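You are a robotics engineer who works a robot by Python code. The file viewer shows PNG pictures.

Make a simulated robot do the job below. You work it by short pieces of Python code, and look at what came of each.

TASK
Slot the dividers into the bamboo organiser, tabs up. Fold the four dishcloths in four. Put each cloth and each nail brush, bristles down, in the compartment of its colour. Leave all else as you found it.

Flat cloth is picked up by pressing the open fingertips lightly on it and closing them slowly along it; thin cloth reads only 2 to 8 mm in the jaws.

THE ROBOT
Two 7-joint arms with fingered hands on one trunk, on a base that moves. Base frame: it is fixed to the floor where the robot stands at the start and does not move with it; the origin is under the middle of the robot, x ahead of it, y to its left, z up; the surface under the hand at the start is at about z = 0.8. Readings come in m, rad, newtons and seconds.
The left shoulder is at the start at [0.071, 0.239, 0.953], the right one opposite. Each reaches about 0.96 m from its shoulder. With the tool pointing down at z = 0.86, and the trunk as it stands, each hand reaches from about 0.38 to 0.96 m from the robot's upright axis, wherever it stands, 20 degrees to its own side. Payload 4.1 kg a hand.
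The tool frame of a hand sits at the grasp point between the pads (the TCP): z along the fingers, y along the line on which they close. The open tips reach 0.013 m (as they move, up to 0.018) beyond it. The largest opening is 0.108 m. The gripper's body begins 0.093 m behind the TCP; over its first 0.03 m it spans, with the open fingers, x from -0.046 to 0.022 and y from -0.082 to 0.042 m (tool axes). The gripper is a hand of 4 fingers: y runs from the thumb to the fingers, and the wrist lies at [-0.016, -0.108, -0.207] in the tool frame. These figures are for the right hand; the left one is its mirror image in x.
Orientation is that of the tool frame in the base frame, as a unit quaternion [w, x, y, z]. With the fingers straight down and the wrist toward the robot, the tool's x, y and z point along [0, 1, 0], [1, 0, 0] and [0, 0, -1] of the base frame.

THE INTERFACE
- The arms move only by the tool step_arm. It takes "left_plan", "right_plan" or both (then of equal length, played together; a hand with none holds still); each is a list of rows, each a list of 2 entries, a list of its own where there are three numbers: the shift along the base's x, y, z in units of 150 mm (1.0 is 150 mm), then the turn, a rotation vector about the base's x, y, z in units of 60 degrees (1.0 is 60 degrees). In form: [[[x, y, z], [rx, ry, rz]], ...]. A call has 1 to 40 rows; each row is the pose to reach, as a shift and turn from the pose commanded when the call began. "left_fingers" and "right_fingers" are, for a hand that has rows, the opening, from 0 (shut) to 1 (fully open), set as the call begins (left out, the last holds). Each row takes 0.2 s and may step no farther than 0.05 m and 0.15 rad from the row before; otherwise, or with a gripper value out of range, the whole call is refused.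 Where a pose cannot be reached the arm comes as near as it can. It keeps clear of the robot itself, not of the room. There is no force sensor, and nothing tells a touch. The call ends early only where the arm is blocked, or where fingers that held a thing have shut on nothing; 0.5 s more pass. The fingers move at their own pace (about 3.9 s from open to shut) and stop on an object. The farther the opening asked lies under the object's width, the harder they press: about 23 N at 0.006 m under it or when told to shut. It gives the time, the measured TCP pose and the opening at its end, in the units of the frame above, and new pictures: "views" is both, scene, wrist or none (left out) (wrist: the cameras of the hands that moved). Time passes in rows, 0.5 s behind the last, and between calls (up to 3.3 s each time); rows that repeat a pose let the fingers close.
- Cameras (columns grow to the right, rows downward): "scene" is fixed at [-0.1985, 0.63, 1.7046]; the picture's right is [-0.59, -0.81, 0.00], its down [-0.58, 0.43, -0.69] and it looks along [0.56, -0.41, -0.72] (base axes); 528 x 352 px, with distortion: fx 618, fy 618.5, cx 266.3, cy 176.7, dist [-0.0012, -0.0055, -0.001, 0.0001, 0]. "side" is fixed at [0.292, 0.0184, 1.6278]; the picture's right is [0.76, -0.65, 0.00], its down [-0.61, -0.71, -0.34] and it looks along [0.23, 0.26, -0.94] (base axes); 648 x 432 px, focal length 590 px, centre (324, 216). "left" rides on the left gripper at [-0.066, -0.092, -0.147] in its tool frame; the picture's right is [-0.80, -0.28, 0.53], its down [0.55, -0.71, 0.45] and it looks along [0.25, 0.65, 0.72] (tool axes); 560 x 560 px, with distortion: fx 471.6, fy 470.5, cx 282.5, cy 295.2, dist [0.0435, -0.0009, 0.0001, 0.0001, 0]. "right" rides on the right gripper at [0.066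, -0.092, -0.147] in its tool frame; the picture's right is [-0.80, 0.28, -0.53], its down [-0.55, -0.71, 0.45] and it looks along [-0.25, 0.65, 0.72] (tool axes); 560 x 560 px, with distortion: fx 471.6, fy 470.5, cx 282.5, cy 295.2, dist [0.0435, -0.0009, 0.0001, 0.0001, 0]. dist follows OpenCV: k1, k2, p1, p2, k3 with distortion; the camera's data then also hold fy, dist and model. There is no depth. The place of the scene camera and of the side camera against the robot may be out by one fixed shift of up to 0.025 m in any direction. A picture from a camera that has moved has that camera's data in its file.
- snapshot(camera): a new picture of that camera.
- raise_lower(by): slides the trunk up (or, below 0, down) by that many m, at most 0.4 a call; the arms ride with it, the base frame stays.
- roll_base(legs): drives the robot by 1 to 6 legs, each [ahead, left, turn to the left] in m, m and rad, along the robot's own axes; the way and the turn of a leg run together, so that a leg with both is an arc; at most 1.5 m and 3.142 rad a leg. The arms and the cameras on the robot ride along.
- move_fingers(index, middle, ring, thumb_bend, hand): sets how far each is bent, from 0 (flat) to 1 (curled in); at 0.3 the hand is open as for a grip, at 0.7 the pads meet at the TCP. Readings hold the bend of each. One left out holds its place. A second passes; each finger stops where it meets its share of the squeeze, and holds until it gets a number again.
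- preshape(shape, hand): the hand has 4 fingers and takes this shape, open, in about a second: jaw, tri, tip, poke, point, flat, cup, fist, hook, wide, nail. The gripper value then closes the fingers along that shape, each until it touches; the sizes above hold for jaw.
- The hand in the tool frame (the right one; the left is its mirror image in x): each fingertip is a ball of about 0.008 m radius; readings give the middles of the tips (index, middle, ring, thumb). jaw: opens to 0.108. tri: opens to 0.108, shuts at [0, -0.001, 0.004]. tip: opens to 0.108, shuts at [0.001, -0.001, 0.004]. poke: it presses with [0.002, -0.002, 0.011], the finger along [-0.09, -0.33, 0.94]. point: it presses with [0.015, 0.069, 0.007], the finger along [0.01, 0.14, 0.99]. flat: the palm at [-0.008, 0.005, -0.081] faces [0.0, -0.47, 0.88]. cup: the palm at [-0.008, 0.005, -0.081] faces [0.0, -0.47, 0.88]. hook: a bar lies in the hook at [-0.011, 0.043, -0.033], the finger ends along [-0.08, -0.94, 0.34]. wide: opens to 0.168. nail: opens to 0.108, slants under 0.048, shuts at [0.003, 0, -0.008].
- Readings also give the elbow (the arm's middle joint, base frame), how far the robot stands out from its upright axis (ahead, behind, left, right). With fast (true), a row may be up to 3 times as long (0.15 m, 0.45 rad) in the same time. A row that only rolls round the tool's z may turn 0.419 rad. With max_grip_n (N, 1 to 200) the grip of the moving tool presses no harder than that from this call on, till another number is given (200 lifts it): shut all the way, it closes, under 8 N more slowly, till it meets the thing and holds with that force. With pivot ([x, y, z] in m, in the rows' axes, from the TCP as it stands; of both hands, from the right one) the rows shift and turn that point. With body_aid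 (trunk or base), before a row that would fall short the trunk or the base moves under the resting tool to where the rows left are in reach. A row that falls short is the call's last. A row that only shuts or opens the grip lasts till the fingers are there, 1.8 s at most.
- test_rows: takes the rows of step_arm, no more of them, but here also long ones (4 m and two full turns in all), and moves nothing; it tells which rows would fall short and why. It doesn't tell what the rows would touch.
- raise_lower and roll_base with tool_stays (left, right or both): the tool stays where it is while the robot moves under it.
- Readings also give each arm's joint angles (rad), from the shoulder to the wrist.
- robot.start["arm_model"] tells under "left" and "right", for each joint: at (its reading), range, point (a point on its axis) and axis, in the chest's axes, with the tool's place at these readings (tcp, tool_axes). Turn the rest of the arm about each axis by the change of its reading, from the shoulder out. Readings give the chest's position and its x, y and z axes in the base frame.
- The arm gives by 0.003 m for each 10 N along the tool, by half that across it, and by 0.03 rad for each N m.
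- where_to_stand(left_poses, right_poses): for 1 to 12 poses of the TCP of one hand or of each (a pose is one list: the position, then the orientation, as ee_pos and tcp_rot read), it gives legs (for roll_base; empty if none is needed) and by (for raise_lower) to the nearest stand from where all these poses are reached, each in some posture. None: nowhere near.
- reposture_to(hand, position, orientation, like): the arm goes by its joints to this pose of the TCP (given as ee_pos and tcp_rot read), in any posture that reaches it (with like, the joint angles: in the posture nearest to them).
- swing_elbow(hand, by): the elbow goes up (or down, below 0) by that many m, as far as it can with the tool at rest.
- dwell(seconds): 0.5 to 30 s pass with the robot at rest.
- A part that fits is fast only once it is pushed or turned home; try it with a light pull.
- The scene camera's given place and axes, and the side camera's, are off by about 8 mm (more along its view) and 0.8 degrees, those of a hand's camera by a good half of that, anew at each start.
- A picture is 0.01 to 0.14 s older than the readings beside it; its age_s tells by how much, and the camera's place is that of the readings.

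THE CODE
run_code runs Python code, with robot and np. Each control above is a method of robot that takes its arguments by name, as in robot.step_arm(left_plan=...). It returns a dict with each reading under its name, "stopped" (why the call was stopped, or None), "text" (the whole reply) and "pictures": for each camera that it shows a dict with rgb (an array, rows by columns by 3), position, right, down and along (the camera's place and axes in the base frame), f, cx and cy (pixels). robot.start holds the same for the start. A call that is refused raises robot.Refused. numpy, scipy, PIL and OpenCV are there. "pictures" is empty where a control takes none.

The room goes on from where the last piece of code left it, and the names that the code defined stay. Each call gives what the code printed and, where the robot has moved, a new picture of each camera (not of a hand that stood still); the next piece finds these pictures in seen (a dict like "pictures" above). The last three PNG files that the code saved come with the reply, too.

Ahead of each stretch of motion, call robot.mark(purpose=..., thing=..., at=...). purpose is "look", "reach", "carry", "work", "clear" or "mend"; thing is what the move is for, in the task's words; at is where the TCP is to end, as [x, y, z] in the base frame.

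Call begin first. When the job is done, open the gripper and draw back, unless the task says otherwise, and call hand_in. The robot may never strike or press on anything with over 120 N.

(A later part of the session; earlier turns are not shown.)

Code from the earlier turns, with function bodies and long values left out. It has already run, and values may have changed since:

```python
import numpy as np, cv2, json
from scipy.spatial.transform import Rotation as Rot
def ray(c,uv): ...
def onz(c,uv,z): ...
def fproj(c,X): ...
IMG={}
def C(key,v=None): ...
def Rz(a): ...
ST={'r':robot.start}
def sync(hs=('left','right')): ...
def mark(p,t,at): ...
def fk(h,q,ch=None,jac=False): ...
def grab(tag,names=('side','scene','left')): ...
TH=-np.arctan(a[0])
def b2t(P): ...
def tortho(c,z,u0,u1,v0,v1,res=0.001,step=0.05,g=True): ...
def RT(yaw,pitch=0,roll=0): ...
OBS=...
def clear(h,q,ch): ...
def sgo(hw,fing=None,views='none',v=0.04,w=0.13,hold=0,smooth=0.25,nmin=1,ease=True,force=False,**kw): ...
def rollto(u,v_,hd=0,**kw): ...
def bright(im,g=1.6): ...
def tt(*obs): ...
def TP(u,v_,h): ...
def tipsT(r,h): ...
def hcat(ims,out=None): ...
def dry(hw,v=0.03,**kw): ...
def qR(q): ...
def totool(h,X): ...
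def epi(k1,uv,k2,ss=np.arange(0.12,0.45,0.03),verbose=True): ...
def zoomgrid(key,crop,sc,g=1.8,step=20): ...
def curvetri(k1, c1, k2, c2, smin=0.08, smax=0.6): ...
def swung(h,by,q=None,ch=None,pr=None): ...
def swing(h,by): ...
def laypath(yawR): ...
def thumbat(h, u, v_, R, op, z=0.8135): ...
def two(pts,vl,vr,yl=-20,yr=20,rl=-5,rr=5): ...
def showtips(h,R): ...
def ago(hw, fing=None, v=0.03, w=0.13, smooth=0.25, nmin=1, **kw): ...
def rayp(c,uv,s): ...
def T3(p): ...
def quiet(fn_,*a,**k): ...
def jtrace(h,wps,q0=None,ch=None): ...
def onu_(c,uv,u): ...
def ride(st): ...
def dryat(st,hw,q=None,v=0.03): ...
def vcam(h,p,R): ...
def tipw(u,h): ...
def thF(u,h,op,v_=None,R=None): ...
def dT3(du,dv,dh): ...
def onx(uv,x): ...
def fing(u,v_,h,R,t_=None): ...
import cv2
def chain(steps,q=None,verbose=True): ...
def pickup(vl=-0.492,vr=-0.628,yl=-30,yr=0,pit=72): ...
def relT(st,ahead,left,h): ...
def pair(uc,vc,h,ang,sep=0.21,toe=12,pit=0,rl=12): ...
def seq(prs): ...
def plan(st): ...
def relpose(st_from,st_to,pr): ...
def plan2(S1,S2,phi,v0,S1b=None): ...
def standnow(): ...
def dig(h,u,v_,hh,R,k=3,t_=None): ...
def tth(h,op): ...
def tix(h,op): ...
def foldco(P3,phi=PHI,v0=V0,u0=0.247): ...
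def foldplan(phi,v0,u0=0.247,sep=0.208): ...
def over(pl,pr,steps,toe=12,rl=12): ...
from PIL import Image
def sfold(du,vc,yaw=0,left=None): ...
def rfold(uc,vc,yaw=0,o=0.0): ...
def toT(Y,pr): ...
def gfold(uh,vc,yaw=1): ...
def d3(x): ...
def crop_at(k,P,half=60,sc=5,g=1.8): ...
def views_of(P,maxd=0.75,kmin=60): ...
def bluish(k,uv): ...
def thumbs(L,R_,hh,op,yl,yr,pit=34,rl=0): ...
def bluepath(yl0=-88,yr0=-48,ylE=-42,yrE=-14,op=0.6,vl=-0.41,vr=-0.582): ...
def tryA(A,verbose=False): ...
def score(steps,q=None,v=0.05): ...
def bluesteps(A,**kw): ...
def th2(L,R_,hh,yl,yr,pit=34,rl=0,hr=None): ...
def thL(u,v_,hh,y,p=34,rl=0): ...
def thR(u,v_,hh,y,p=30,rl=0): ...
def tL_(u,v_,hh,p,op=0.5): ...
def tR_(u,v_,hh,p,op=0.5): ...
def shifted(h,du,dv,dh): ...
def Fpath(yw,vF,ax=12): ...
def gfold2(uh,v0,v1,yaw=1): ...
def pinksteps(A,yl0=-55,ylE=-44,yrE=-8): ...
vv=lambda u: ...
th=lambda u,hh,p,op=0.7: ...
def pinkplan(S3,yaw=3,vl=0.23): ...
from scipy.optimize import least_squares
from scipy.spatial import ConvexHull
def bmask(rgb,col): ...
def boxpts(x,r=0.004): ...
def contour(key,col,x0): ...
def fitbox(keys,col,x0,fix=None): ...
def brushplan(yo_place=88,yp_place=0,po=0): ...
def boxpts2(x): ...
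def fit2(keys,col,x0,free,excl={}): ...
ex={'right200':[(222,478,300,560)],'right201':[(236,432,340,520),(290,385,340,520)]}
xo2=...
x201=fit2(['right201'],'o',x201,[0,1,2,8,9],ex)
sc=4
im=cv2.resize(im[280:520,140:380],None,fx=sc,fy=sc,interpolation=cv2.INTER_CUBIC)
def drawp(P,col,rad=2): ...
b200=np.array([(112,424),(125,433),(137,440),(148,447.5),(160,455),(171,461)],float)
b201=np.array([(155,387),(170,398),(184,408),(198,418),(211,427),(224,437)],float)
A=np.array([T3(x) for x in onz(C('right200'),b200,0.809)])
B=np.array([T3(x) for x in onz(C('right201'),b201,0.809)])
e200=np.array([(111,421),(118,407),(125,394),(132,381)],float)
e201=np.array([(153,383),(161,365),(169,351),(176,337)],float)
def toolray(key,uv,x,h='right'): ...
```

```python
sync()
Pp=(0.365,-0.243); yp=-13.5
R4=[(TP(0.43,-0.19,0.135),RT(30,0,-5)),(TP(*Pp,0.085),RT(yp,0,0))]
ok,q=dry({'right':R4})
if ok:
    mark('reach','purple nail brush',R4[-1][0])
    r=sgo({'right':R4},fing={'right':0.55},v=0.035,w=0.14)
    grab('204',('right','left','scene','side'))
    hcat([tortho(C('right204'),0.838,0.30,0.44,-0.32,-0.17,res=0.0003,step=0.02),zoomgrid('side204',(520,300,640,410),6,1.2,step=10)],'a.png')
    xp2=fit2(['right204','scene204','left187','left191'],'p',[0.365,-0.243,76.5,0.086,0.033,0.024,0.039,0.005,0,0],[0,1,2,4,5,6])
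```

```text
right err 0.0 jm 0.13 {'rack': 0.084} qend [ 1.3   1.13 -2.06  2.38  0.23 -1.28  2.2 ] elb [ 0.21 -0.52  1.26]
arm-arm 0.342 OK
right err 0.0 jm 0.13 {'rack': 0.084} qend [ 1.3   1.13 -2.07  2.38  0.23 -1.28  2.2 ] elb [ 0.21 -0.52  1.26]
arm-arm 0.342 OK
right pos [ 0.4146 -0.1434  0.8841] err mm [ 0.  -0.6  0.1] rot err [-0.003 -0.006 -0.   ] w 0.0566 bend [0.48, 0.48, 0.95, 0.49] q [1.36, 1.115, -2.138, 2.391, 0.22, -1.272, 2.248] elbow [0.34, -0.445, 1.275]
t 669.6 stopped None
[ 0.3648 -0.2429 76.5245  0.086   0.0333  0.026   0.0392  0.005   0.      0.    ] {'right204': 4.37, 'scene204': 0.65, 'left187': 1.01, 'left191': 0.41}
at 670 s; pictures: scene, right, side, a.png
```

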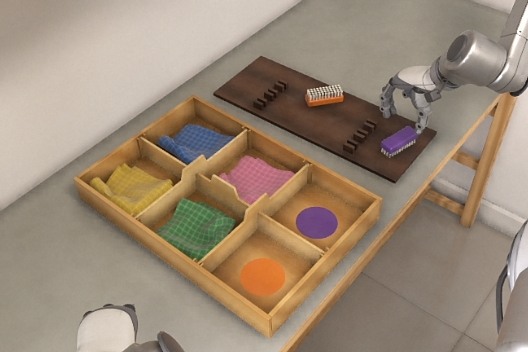

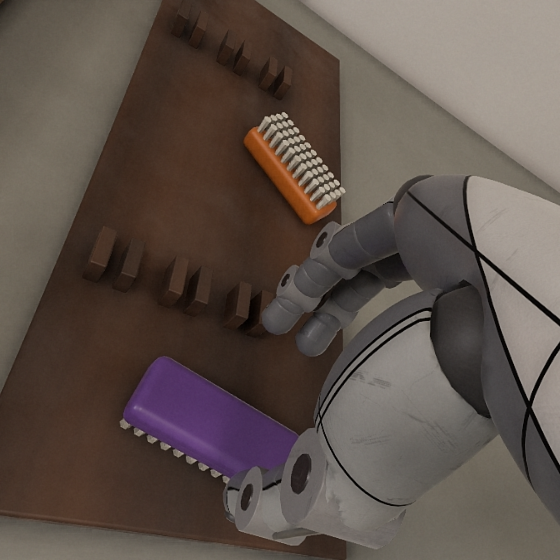

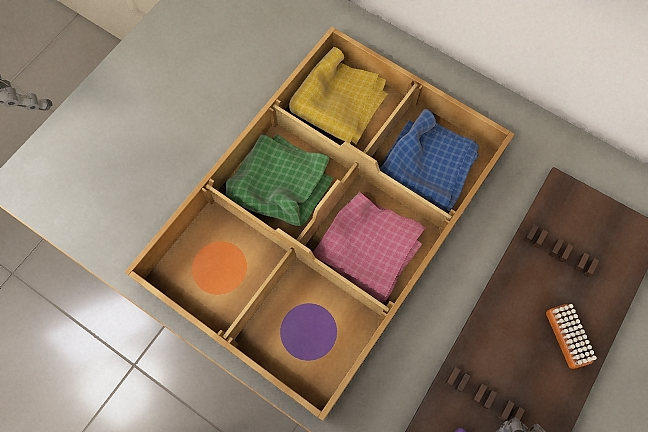

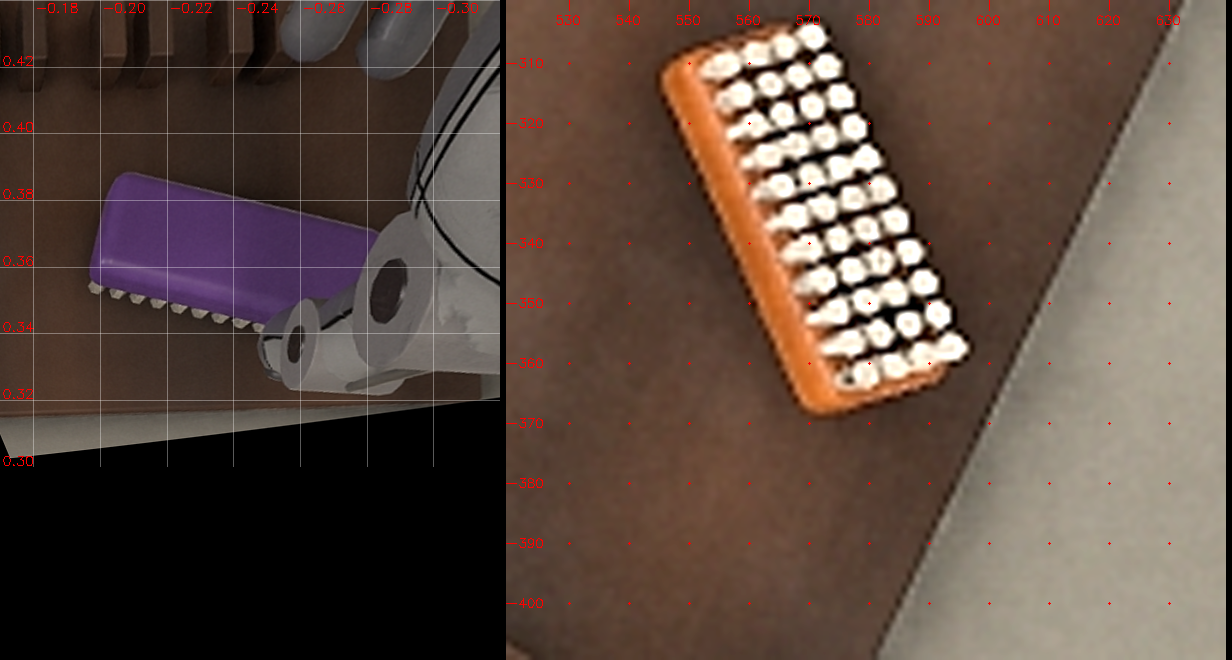

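```python
g=(TP(0.3655,-0.243,0.025),RT(yp,0,0))
mark('reach','purple nail brush',g[0])
r=sgo({'right':[g]},fing={'right':0.45},v=0.016)
r=sgo({'right':[g]},fing={'right':0.0},nmin=1,max_grip_n=5)
print(ST['r']['right_fingertips'], np.round(tipsT(ST['r'],'right')-[0,0,0.799],4))
grab('205',('right',))
mark('carry','purple nail brush',TP(0.382,0.028,0.021))
r=sgo({'right':[shifted('right',0,0,0.016)]},v=0.008,ease=False)
print(ST['r']['right_fingertips'])
grab('206',('right','scene'))
hcat([zoomgrid('right205',(120,260,380,520),3,1.5),zoomgrid('right206',(120,260,380,520),3,1.5),zoomgrid('scene206',(370,100,440,170),8,1.1,step=10)],'a.png')
```

```text
right err 0.0 jm 0.14 {'table': 0.074, 'rack': 0.024} qend [ 1.21  1.04 -2.09  2.25  0.14 -1.25  2.25] elb [ 0.22 -0.51  1.22]
arm-arm 0.344 OK
right pos [ 0.4148 -0.1433  0.8243] err mm [-0.3 -0.6  0.3] rot err [-0.006 -0.003 -0.   ] w 0.048 bend [0.52, 0.52, 0.95, 0.52] q [1.246, 1.031, -2.152, 2.258, 0.124, -1.244, 2.297] elbow [0.345, -0.433, 1.231]
t 671.0 stopped None
right err 0.0 jm 0.26 {'table': 0.074, 'rack': 0.024} qend [ 1.24  1.03 -2.14  2.25  0.13 -1.24  2.29] elb [ 0.22 -0.51  1.23]
arm-arm 0.345 OK
right pos [ 0.4149 -0.1433  0.8244] err mm [-0.2 -0.6  0.4] rot err [-0.006 -0.003 -0.   ] w 0.0254 bend [0.61, 0.61, 0.98, 0.59] q [1.246, 1.031, -2.15, 2.257, 0.124, -1.244, 2.295] elbow [0.345, -0.433, 1.231]
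t 672.7 stopped None
[[0.0102, 0.0181, 0.0046], [-0.0088, 0.0208, 0.0047], [-0.0266, -0.0082, -0.064], [-0.0016, -0.0254, 0.0032]] [[ 0.3852 -0.2379  0.0208]
 [ 0.3834 -0.257   0.0208]
 [ 0.3509 -0.2671  0.0895]
 [ 0.3401 -0.2392  0.0221]]
right err 0.0 jm 0.23 {'table': 0.082, 'rack': 0.032} qend [ 1.26  1.05 -2.12  2.29  0.16 -1.25  2.26] elb [ 0.22 -0.51  1.24]
arm-arm 0.345 OK
right pos [ 0.4151 -0.1435  0.84  ] err mm [ 0.  -0.8  0. ] rot err [-0.006 -0.006 -0.   ] w 0.0246 bend [0.62, 0.61, 1.0, 0.59] q [1.267, 1.056, -2.14, 2.293, 0.147, -1.255, 2.278] elbow [0.344, -0.437, 1.241]
t 673.7 stopped None
[[0.0102, 0.0181, 0.0046], [-0.0087, 0.0185, 0.0044], [-0.0265, -0.0058, -0.0686], [-0.0016, -0.0254, 0.0032]]
at 674 s; pictures: scene, right, side, a.png
```

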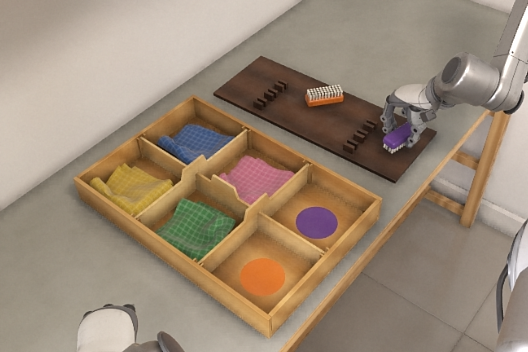

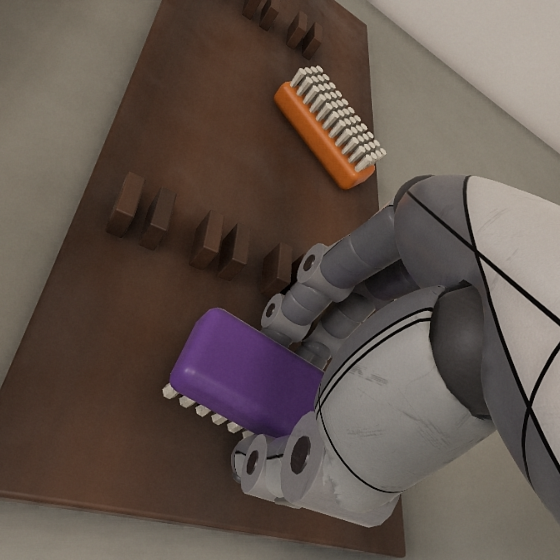

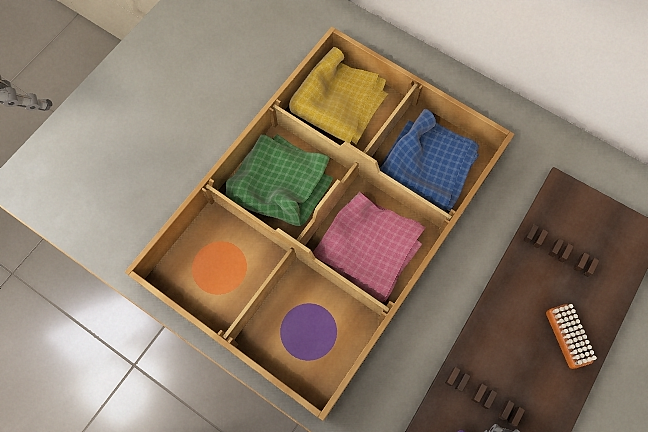

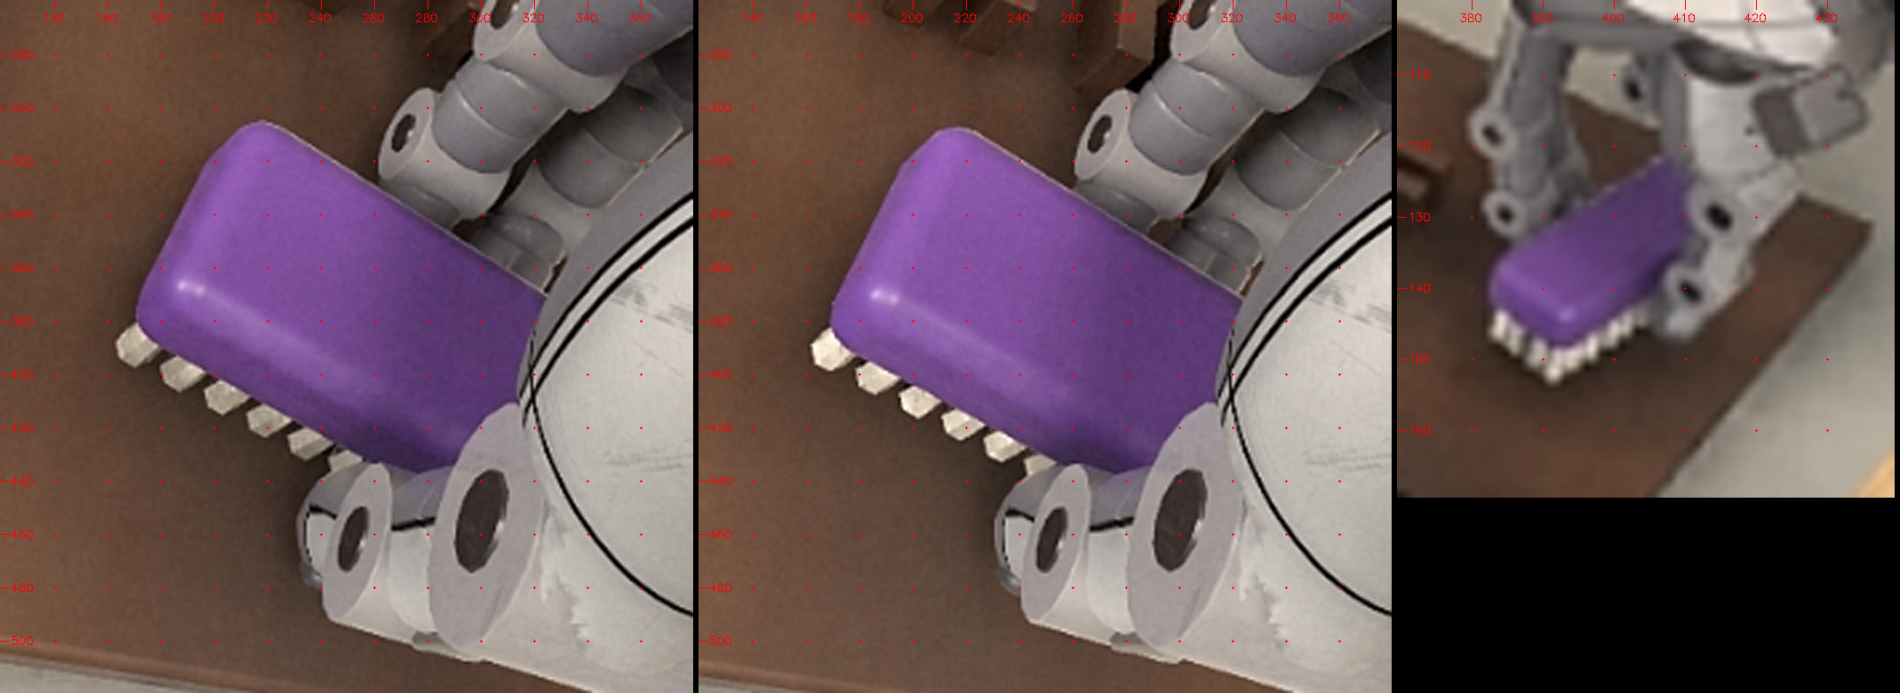

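```python
grab('207',('right',))
d=np.abs(C('right207')['rgb'][290:440,150:320].astype(int)-C('right206')['rgb'][290:440,150:320]).mean(); print('change',d)
if d<6:
    R5=[(TP(0.366,-0.238,0.085),RT(yp,0,0),0.02),(TP(0.372,-0.15,0.112),RT(-9,0,0)),(TP(0.383,0.015,0.112),RT(-1,0,0)),(TP(0.385,0.028,0.085),RT(-1,0,0)),(TP(0.385,0.028,0.04),RT(-1,0,0),0.018)]
    ok,q=dry({'right':R5})
    mark('carry','purple nail brush',TP(0.385,0.028,0.021))
    r=sgo({'right':R5},v=0.03,force=True)
    grab('208',('right','scene','side'))
    hcat([zoomgrid('right206',(120,260,380,520),3,1.5),zoomgrid('right208',(120,260,380,520),3,1.5)],'a.png')
```

```text
change 2.906156862745098
right err 0.0 jm 0.11 {'table': 0.089, 'org': 0.009, 'rack': 0.046} qend [ 1.35  0.41 -1.92  2.04  0.47 -1.43  2.21] elb [ 0.33 -0.29  1.18]
arm-arm 0.298 NOT OK
right err 0.0 jm 0.11 {'table': 0.089, 'org': 0.009, 'rack': 0.046} qend [ 1.35  0.41 -1.92  2.04  0.47 -1.43  2.21] elb [ 0.33 -0.29  1.18]
arm-arm 0.298 NOT OK
NOTE ['stopped in row 11 (right hand): the held thing left the tool; the commanded pose is now the measured one']
right pos [0.3718 0.0858 0.91  ] err mm [  6.4 -38.6  71. ] rot err [ 0.    -0.003 -0.017] w 0.0 bend [0.7, 0.7, 0.95, 0.69] q [1.511, 0.56, -1.936, 2.255, 0.56, -1.433, 2.271] elbow [0.403, -0.233, 1.263]
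t 676.4 stopped stopped in row 11 (right hand): the held thing left the tool; the commanded pose is now the measured one
at 676 s; pictures: scene, right, side, a.png
```

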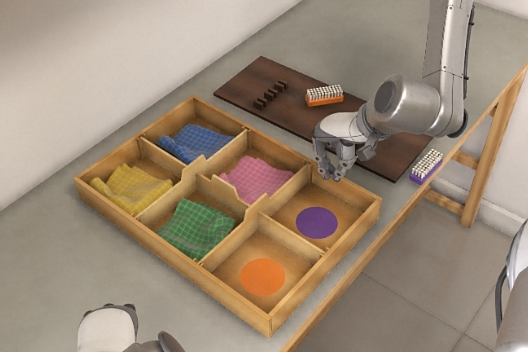

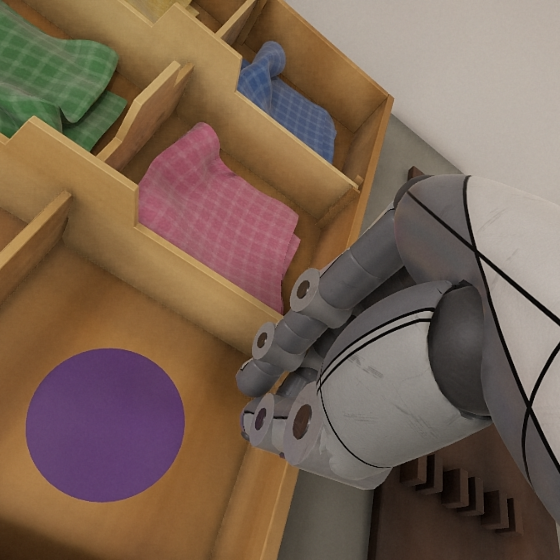

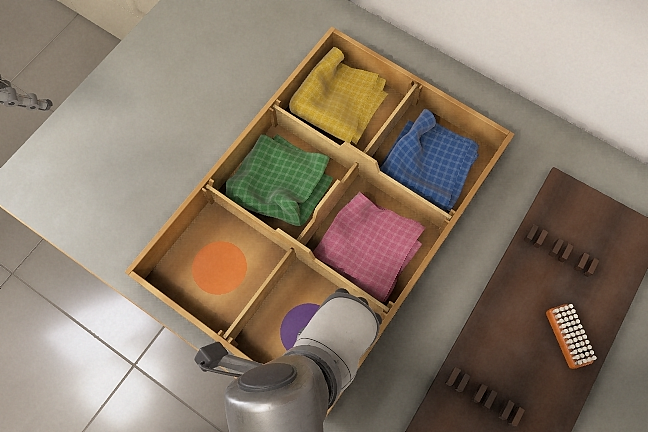

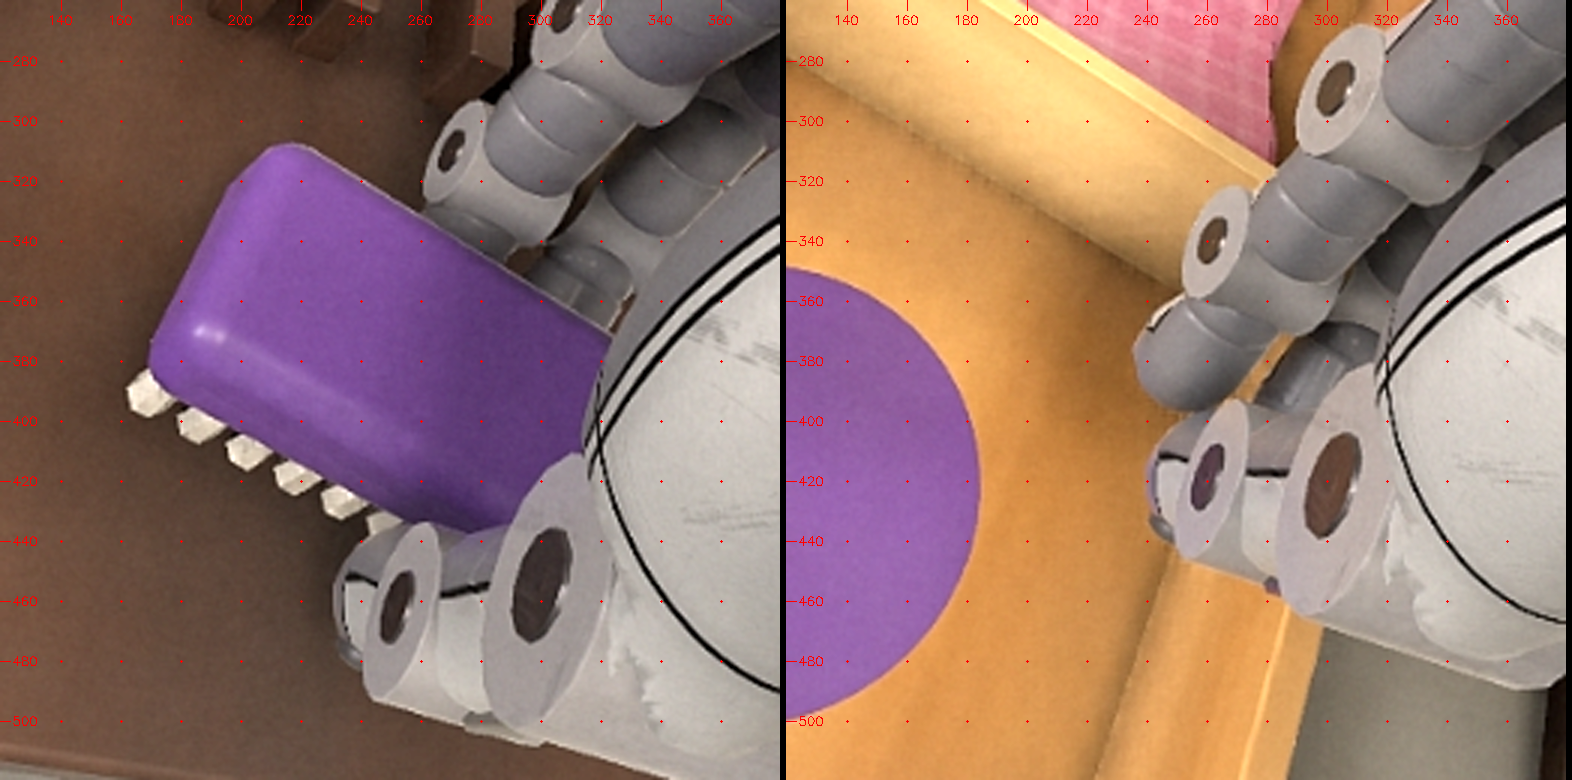

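```python
sync()
grab('209',('right','left','scene','side'))
a,b,c_=[cv2.resize(bright(C(k)['rgb'],1.5)[280:510,150:350],None,fx=4.5,fy=4.5,interpolation=cv2.INTER_CUBIC) for k in ('right205','right206','right207')]
g=lambda x: cv2.cvtColor(x,cv2.COLOR_RGB2GRAY)
hcat([np.dstack([g(a),g(b),g(b)]),np.dstack([g(b),g(c_),g(c_)])],'a.png')
hcat([zoomgrid('scene209',(385,125,465,200),9,1.1,step=10),tortho(C('scene209'),0.824,0.22,0.40,-0.34,-0.12,res=0.0003,step=0.02)],'b.png')
print(ST['r']['text'])
```

```text
t: 676.4
left_ee_pos: [0.2267, 0.5549, 0.9795]
left_tcp_rot: [0.11, 0.839, 0.529, 0.069]
left_width: 0.1057
left_shape: tip
left_bend: [0.3, 0.93, 0.95, 0.31]
left_fingertips: [[-0.001, 0.0614, 0.0018], [0.0093, -0.0042, -0.0509], [0.0274, -0.0071, -0.0602], [0.0073, -0.0606, 0.0019]]
left_joint angles: [-0.449, 1.211, 0.424, 2.119, 1.703, -0.88, -0.518]
left_elbow: [-0.247, 0.562, 1.143]
right_ee_pos: [0.3718, 0.0858, 0.91]
right_tcp_rot: [0.001, 0.625, 0.781, 0.001]
right_width: 0.0
right_shape: tri
right_bend: [0.7, 0.7, 0.95, 0.69]
right_fingertips: [[0.0087, 0.0038, 0.0044], [-0.0083, 0.0059, 0.0038], [-0.0266, -0.0081, -0.0593], [0.0018, -0.0109, 0.0033]]
right_joint angles: [1.511, 0.56, -1.936, 2.255, 0.56, -1.433, 2.271]
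right_elbow: [0.403, -0.233, 1.263]
right joints allow a turn about the tool's z of: [1.047, -4.712]
trunk travel left (down, up): [-0.761, 0.179]
robot x, y, heading: [-0.1165, -0.0238, 0.201]
stands out: [0.55, 0.29, 0.67, 0.39]
chest position: [-0.1143, -0.0202, 1.2543]
chest axes: [[0.9799, 0.1995, -0.0027], [-0.1995, 0.9799, -0.0015], [0.0024, 0.002, 1.0]]
stopped in row 11 (right hand): the held thing left the tool; the commanded pose is now the measured one
at 676 s; pictures: a.png, b.png
```

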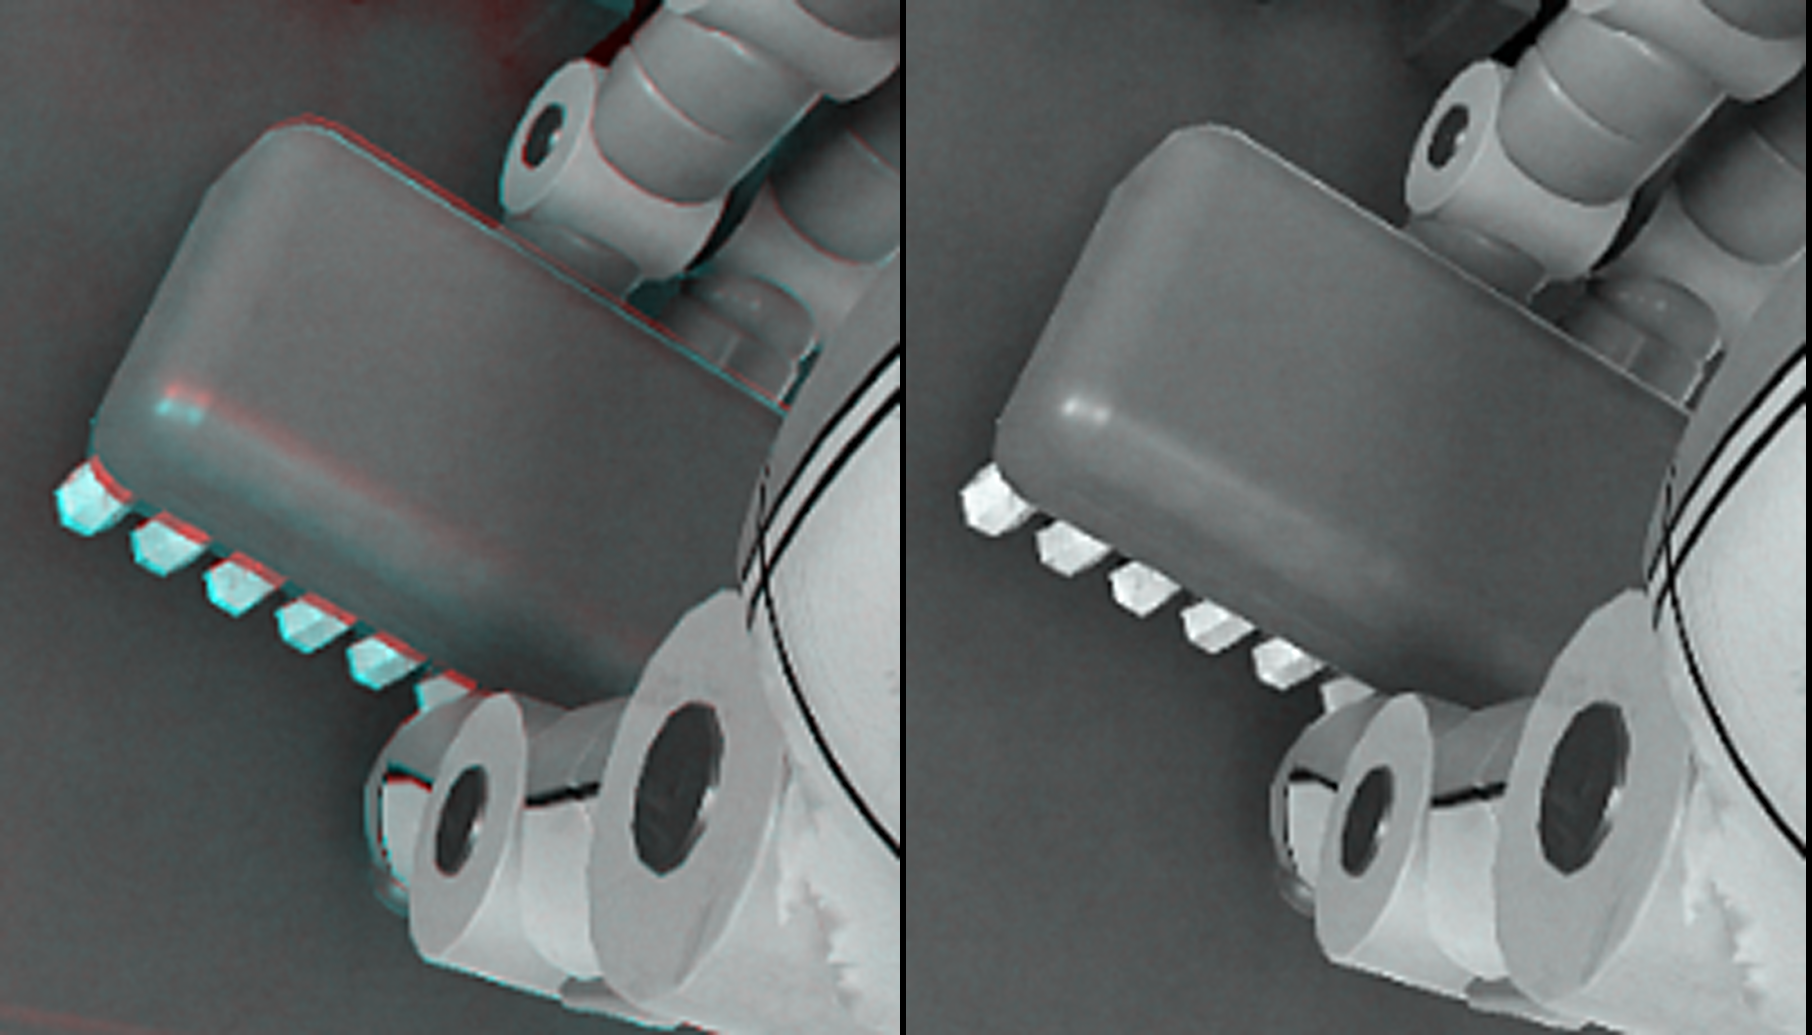

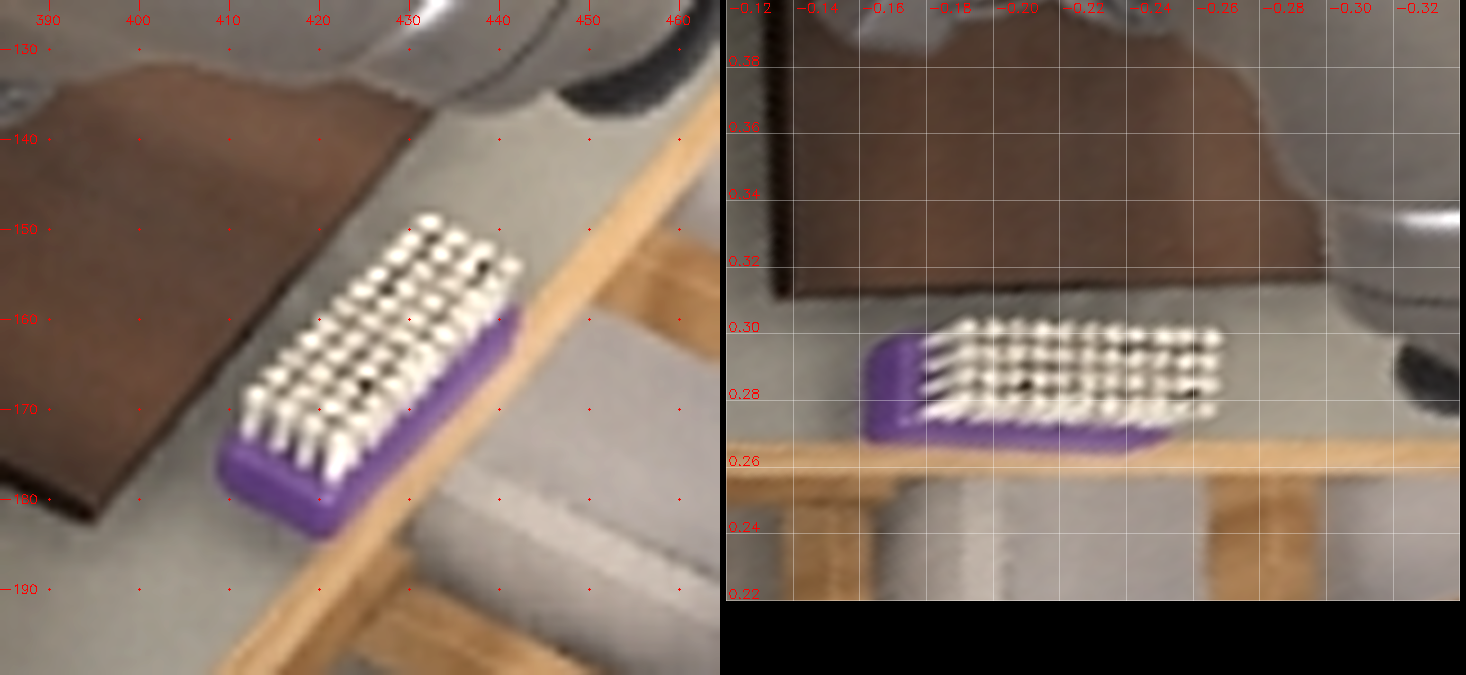

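```python
hcat([tortho(C('side209'),0.838,0.50,0.64,-0.34,-0.20,res=0.00025,step=0.02),tortho(C('right206'),0.838,0.50,0.64,-0.34,-0.20,res=0.00025,step=0.02),tortho(C('scene209'),0.838,0.50,0.64,-0.34,-0.20,res=0.00025,step=0.02)],'a.png')
hcat([zoomgrid('side209',(535,295,610,375),9,1.0,step=10),zoomgrid('right206',(265,55,400,200),5,1.3,step=10)],'b.png')
print(OBS)
```

```text
{'side': ([-5, -5, 0], [5, -0.885, 3]), 'back': ([0.89, -5, 0], [5, 5, 3]), 'shelf': ([0.52, -5, 1.378], [5, 5, 2]), 'table': ([0.272, -0.89, 0.72], [0.9, 0.572, 0.8]), 'org': ([0.29, -0.065, 0.8], [0.795, 0.277, 0.88]), 'rack': ([0.32, -0.345, 0.8], [0.815, -0.14, 0.85])}
at 676 s; pictures: a.png, b.png
```

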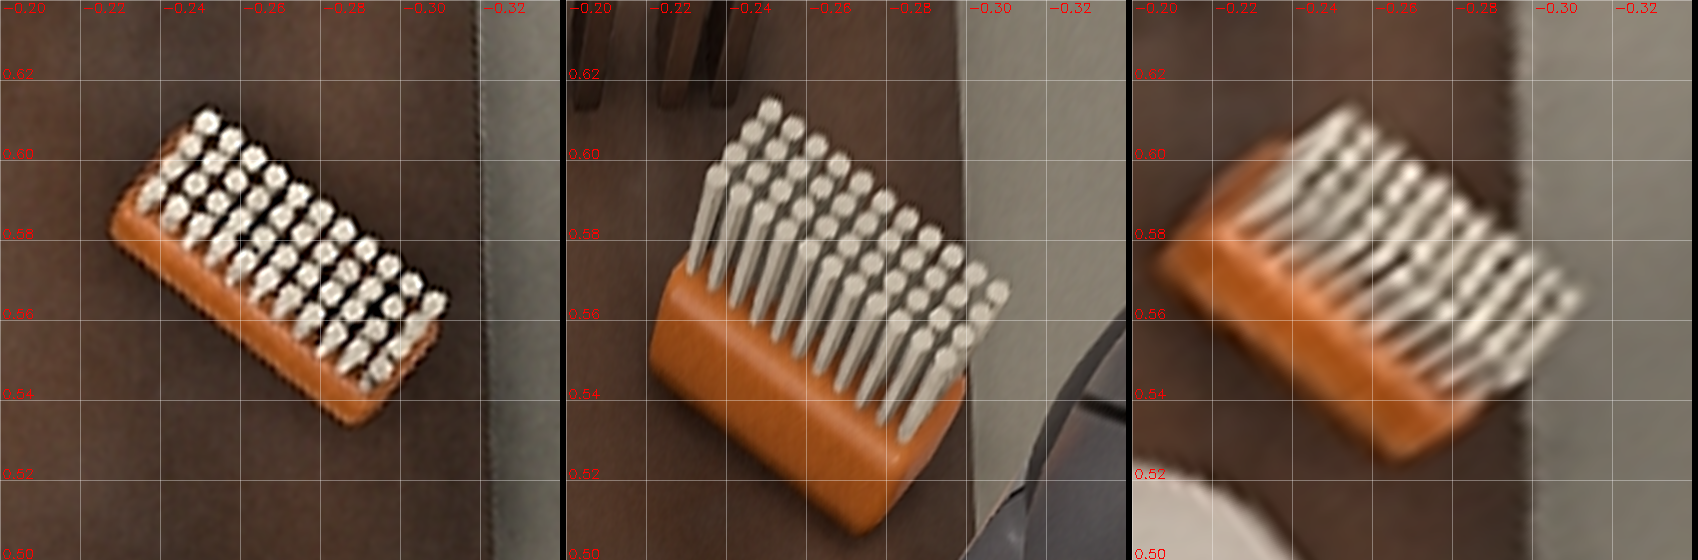

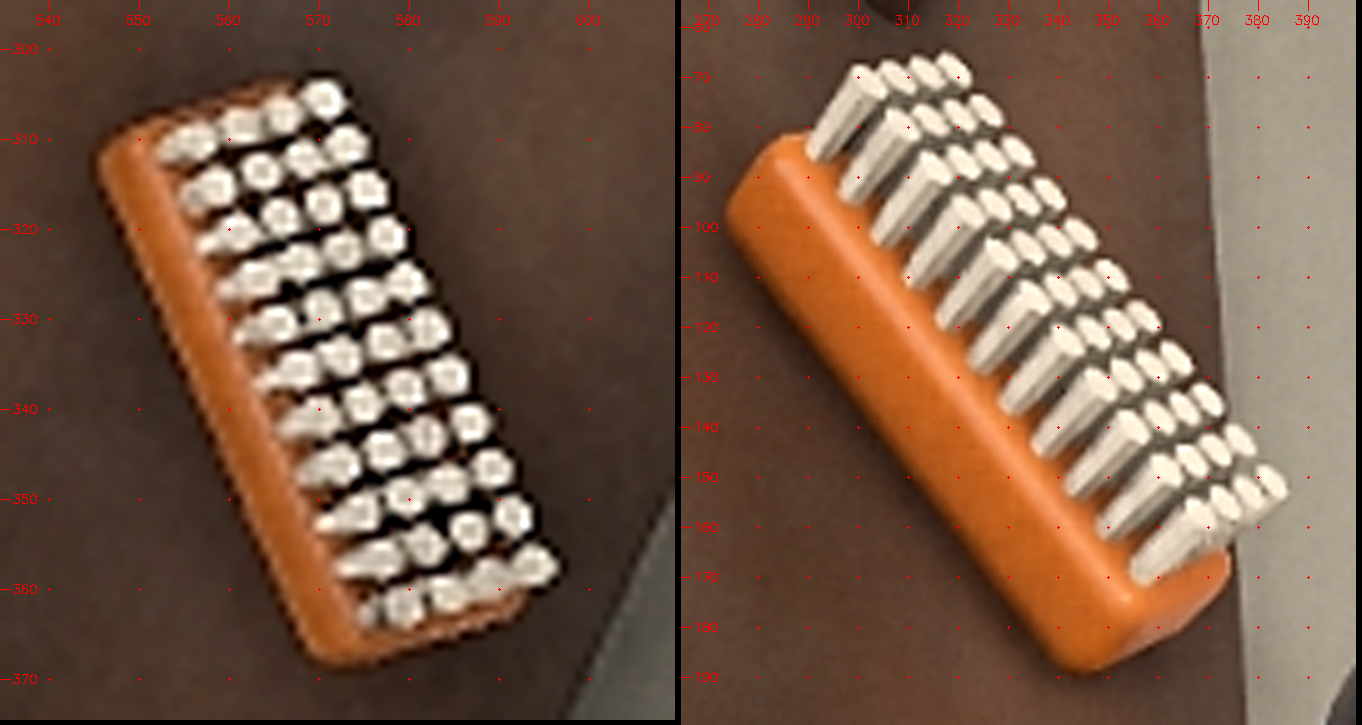

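```python
cs=[((570.7,305.5),(319.3,68.7)),((556.5,310),(302.3,70.7)),((579.5,362),(367.8,158)),((594,357.3),(382.5,151))]
P=np.array([tt(('side209',a),('right206',b)) for a,b in cs])
ctr=P.mean(0); e=(P[0]+P[1]-P[2]-P[3])[:2]; print('orange',ctr,np.degrees(np.arctan2(e[1],e[0])),np.linalg.norm(e)/2)
hb=ctr[2]-0.010
Q=np.array([T3(x) for x in onz(C('scene209'),np.array([(432.3,149.3),(441.3,154),(422,174),(413,168.7)]),0.799+hb)]); print(Q)
e=(Q[2]+Q[3]-Q[0]-Q[1])[:2]; print('purple',Q.mean(0),np.degrees(np.arctan2(e[1],e[0])),np.linalg.norm(e)/2)
```

```text
[ 0.6091 -0.2508  0.0405] [array([-0.4, -0.3]), array([0.9, 0.5])]
[ 0.5923 -0.2375  0.0411] [array([-0.4, -0.3]), array([0.9, 0.5])]
[ 0.548  -0.2943  0.0398] [array([-0.4, -0.5]), array([0.9, 0.7])]
[ 0.5642 -0.3073  0.0403] [array([-0.4, -0.6]), array([1. , 0.8])]
orange [ 0.5784 -0.2725  0.0404] 51.76816411107576 0.07207844244665225
[[ 0.297 -0.26   0.03 ]
 [ 0.275 -0.259  0.03 ]
 [ 0.278 -0.184  0.03 ]
 [ 0.3   -0.186  0.03 ]]
purple [ 0.2875 -0.2223  0.03  ] 87.69403327600496 0.07456037821792484
at 676 s; pictures: none, as the robot has not moved
```

```python
GT=np.array([-0.0025,0,0.003])
def eg(u,v_,hh,y,rl,p=0):
    R=RT(y,p,rl); return (TP(u,v_,hh)-R@GT,R)
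def up(x,d): return (x[0]-x[1][:,2]*d,x[1])
def orplan(psi,r1=20,r2=-50,r3=40,r4=-35,psi2=70,c=(0.555,-0.25)):
    P1=eg(0.5784,-0.2725,0.0195,51.8,r1); S1=eg(*c,0.03,psi,r2); P2=eg(*c,0.0265,psi,r3); F=eg(0.384,0.188,0.032,psi2,r4)
    return [(TP(0.52,-0.18,0.13),RT(30,0,5)),up(P1,0.05),P1,eg(0.57,-0.265,0.035,(51.8+psi)/2,(r1+r2)/2),S1,eg(*c,0.03,psi,0),P2,eg(0.53,-0.2,0.11,psi,10),eg(0.40,0.16,0.13,psi2,r4),F]
now=standnow(); res=[]
for S in [now,(-0.06,0.0,-3,0.3),(-0.06,-0.08,0,0.3),(-0.06,-0.08,-12,0.3),(-0.06,0.0,-15,0.3),(-0.10,-0.10,0,0.3),(-0.06,-0.15,5,0.3)]:
    for psi in (0,20,40):
        w,q=score([(S,{'right':orplan(psi)})])
        print(np.round(S,2),psi,{k:round(float(x),3) for k,x in w.items()})
```

```text
[-0.12  0.01 -3.13  0.3 ] 0 {'err': 0.009, 'jm': 0.394, 'cl': 0.232, 'aa': 9.0, 'elb': 2.119}
[-0.12  0.01 -3.13  0.3 ] 20 {'err': 0.01, 'jm': 0.394, 'cl': 0.232, 'aa': 9.0, 'elb': 2.119}
[-0.12  0.01 -3.13  0.3 ] 40 {'err': 0.011, 'jm': 0.394, 'cl': 0.232, 'aa': 9.0, 'elb': 2.119}
[-0.06  0.   -3.    0.3 ] 0 {'err': 0.0, 'jm': 0.054, 'cl': -0.006, 'aa': 0.204, 'elb': 1.279}
[-0.06  0.   -3.    0.3 ] 20 {'err': 0.0, 'jm': 0.055, 'cl': -0.006, 'aa': 0.204, 'elb': 1.278}
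[-0.06  0.   -3.    0.3 ] 40 {'err': 0.008, 'jm': 0.394, 'cl': 0.231, 'aa': 9.0, 'elb': 2.119}
[-0.06 -0.08  0.    0.3 ] 0 {'err': 0.0, 'jm': 0.145, 'cl': -0.006, 'aa': 0.188, 'elb': 1.436}
[-0.06 -0.08  0.    0.3 ] 20 {'err': 0.0, 'jm': 0.145, 'cl': -0.006, 'aa': 0.188, 'elb': 1.434}
[-0.06 -0.08  0.    0.3 ] 40 {'err': 0.0, 'jm': 0.09, 'cl': -0.006, 'aa': 0.188, 'elb': 1.429}
[ -0.06  -0.08 -12.     0.3 ] 0 {'err': 0.005, 'jm': 0.394, 'cl': 0.16, 'aa': 9.0, 'elb': 2.119}
[ -0.06  -0.08 -12.     0.3 ] 20 {'err': 0.005, 'jm': 0.394, 'cl': 0.16, 'aa': 9.0, 'elb': 2.119}
[ -0.06  -0.08 -12.     0.3 ] 40 {'err': 0.009, 'jm': 0.394, 'cl': 0.16, 'aa': 9.0, 'elb': 2.119}
[ -0.06   0.   -15.     0.3 ] 0 {'err': 0.009, 'jm': 0.394, 'cl': 0.181, 'aa': 9.0, 'elb': 2.119}
[ -0.06   0.   -15.     0.3 ] 20 {'err': 0.009, 'jm': 0.394, 'cl': 0.181, 'aa': 9.0, 'elb': 2.119}
[ -0.06   0.   -15.     0.3 ] 40 {'err': 0.013, 'jm': 0.394, 'cl': 0.181, 'aa': 9.0, 'elb': 2.119}
[-0.1 -0.1  0.   0.3] 0 {'err': 0.0, 'jm': 0.021, 'cl': -0.006, 'aa': 0.172, 'elb': 1.268}
[-0.1 -0.1  0.   0.3] 20 {'err': 0.0, 'jm': 0.022, 'cl': -0.006, 'aa': 0.172, 'elb': 1.275}
[-0.1 -0.1  0.   0.3] 40 {'err': 0.005, 'jm': 0.394, 'cl': 0.199, 'aa': 9.0, 'elb': 2.119}
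[-0.06 -0.15  5.    0.3 ] 0 {'err': 0.0, 'jm': 0.184, 'cl': -0.006, 'aa': 0.16, 'elb': 1.48}
[-0.06 -0.15  5.    0.3 ] 20 {'err': 0.0, 'jm': 0.192, 'cl': -0.006, 'aa': 0.16, 'elb': 1.477}
[-0.06 -0.15  5.    0.3 ] 40 {'err': 0.0, 'jm': 0.208, 'cl': -0.006, 'aa': 0.16, 'elb': 1.469}
at 676 s; pictures: none, as the robot has not moved
```

```python
S4=(-0.065,-0.12,4,0.3)
P1=eg(0.5784,-0.2725,0.0195,50.5,22)
ok,q=chain([(S4,{'right':[(TP(0.53,-0.18,0.125),RT(30,0,10)),up(P1,0.05)]})])
s0=np.array(now); s1=np.array([*S4[:3],s0[3]])
for t in np.linspace(0,1,4):
    ch,q0=ride(tuple(s0+(s1-s0)*t))
    print(round(t,1),{hh:({k:round(float(x),3) for k,x in clear(hh,np.array(ST['r'][hh+'_joint angles']),ch).items() if x<0.08},T3(fk(hh,np.array(ST['r'][hh+'_joint angles']),ch)[0])) for hh in ('left','right')})
if ok:
    mark('mend','orange nail brush',up(P1,0.05)[0])
    r=rollto(*S4[:3])
    ST['r']=robot.preshape(shape='tip',hand='right')
    r=sgo({'right':[(TP(0.53,-0.18,0.125),RT(30,0,10)),up(P1,0.05)]},v=0.035)
    grab('210',('right','scene','side'))
    print(ST['r']['right_fingertips'])
    hcat([tortho(C('right210'),0.839,0.50,0.66,-0.35,-0.19,res=0.00025,step=0.02),bright(C('right210')['rgb'],1.3)],'a.png')
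```

```text
(-0.065, -0.12, 4, 0.3) right err 0.0 jm 0.17 {'shelf': 0.07, 'org': 0.086, 'rack': 0.057} qend [ 1.53  0.92 -2.4   1.46  0.55  0.49  1.45] elb [ 0.38 -0.53  1.3 ]
     arm-arm 0.318 OK
0.0 {'left': ({}, array([0.356, 0.48 , 0.185])), 'right': ({}, array([ 0.378, -0.01 ,  0.114]))}
0.3 {'left': ({}, array([0.354, 0.457, 0.185])), 'right': ({}, array([ 0.396, -0.032,  0.114]))}
0.7 {'left': ({}, array([0.351, 0.434, 0.185])), 'right': ({}, array([ 0.414, -0.053,  0.114]))}
1.0 {'left': ({}, array([0.347, 0.409, 0.185])), 'right': ({'shelf': 0.069}, array([ 0.43 , -0.075,  0.114]))}
base [-0.0673 -0.1187  0.    ] 4.0362583950648965 None [0.55, 0.29, 0.67, 0.39] L [0.3494 0.4113 0.979 ] R [ 0.432  -0.073   0.9098]
right err 0.0 jm 0.18 {'shelf': 0.069, 'org': 0.084, 'rack': 0.057} qend [ 1.52  0.92 -2.39  1.46  0.54  0.49  1.45] elb [ 0.38 -0.53  1.3 ]
arm-arm 0.321 OK
right pos [ 0.6445 -0.1253  0.869 ] err mm [ 0.1 -0.5  0.4] rot err [-0.     0.004 -0.003] w 0.1057 bend [0.3, 0.93, 0.95, 0.31] q [1.504, 0.942, -2.349, 1.464, 0.469, 0.48, 1.504] elbow [0.496, -0.424, 1.294]
t 681.7 stopped None
[[0.0007, 0.0609, 0.0029], [-0.0101, -0.0036, -0.0508], [-0.0277, -0.0086, -0.0594], [-0.0073, -0.0611, 0.0015]]
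at 682 s; pictures: scene, right, left, side, a.png
```

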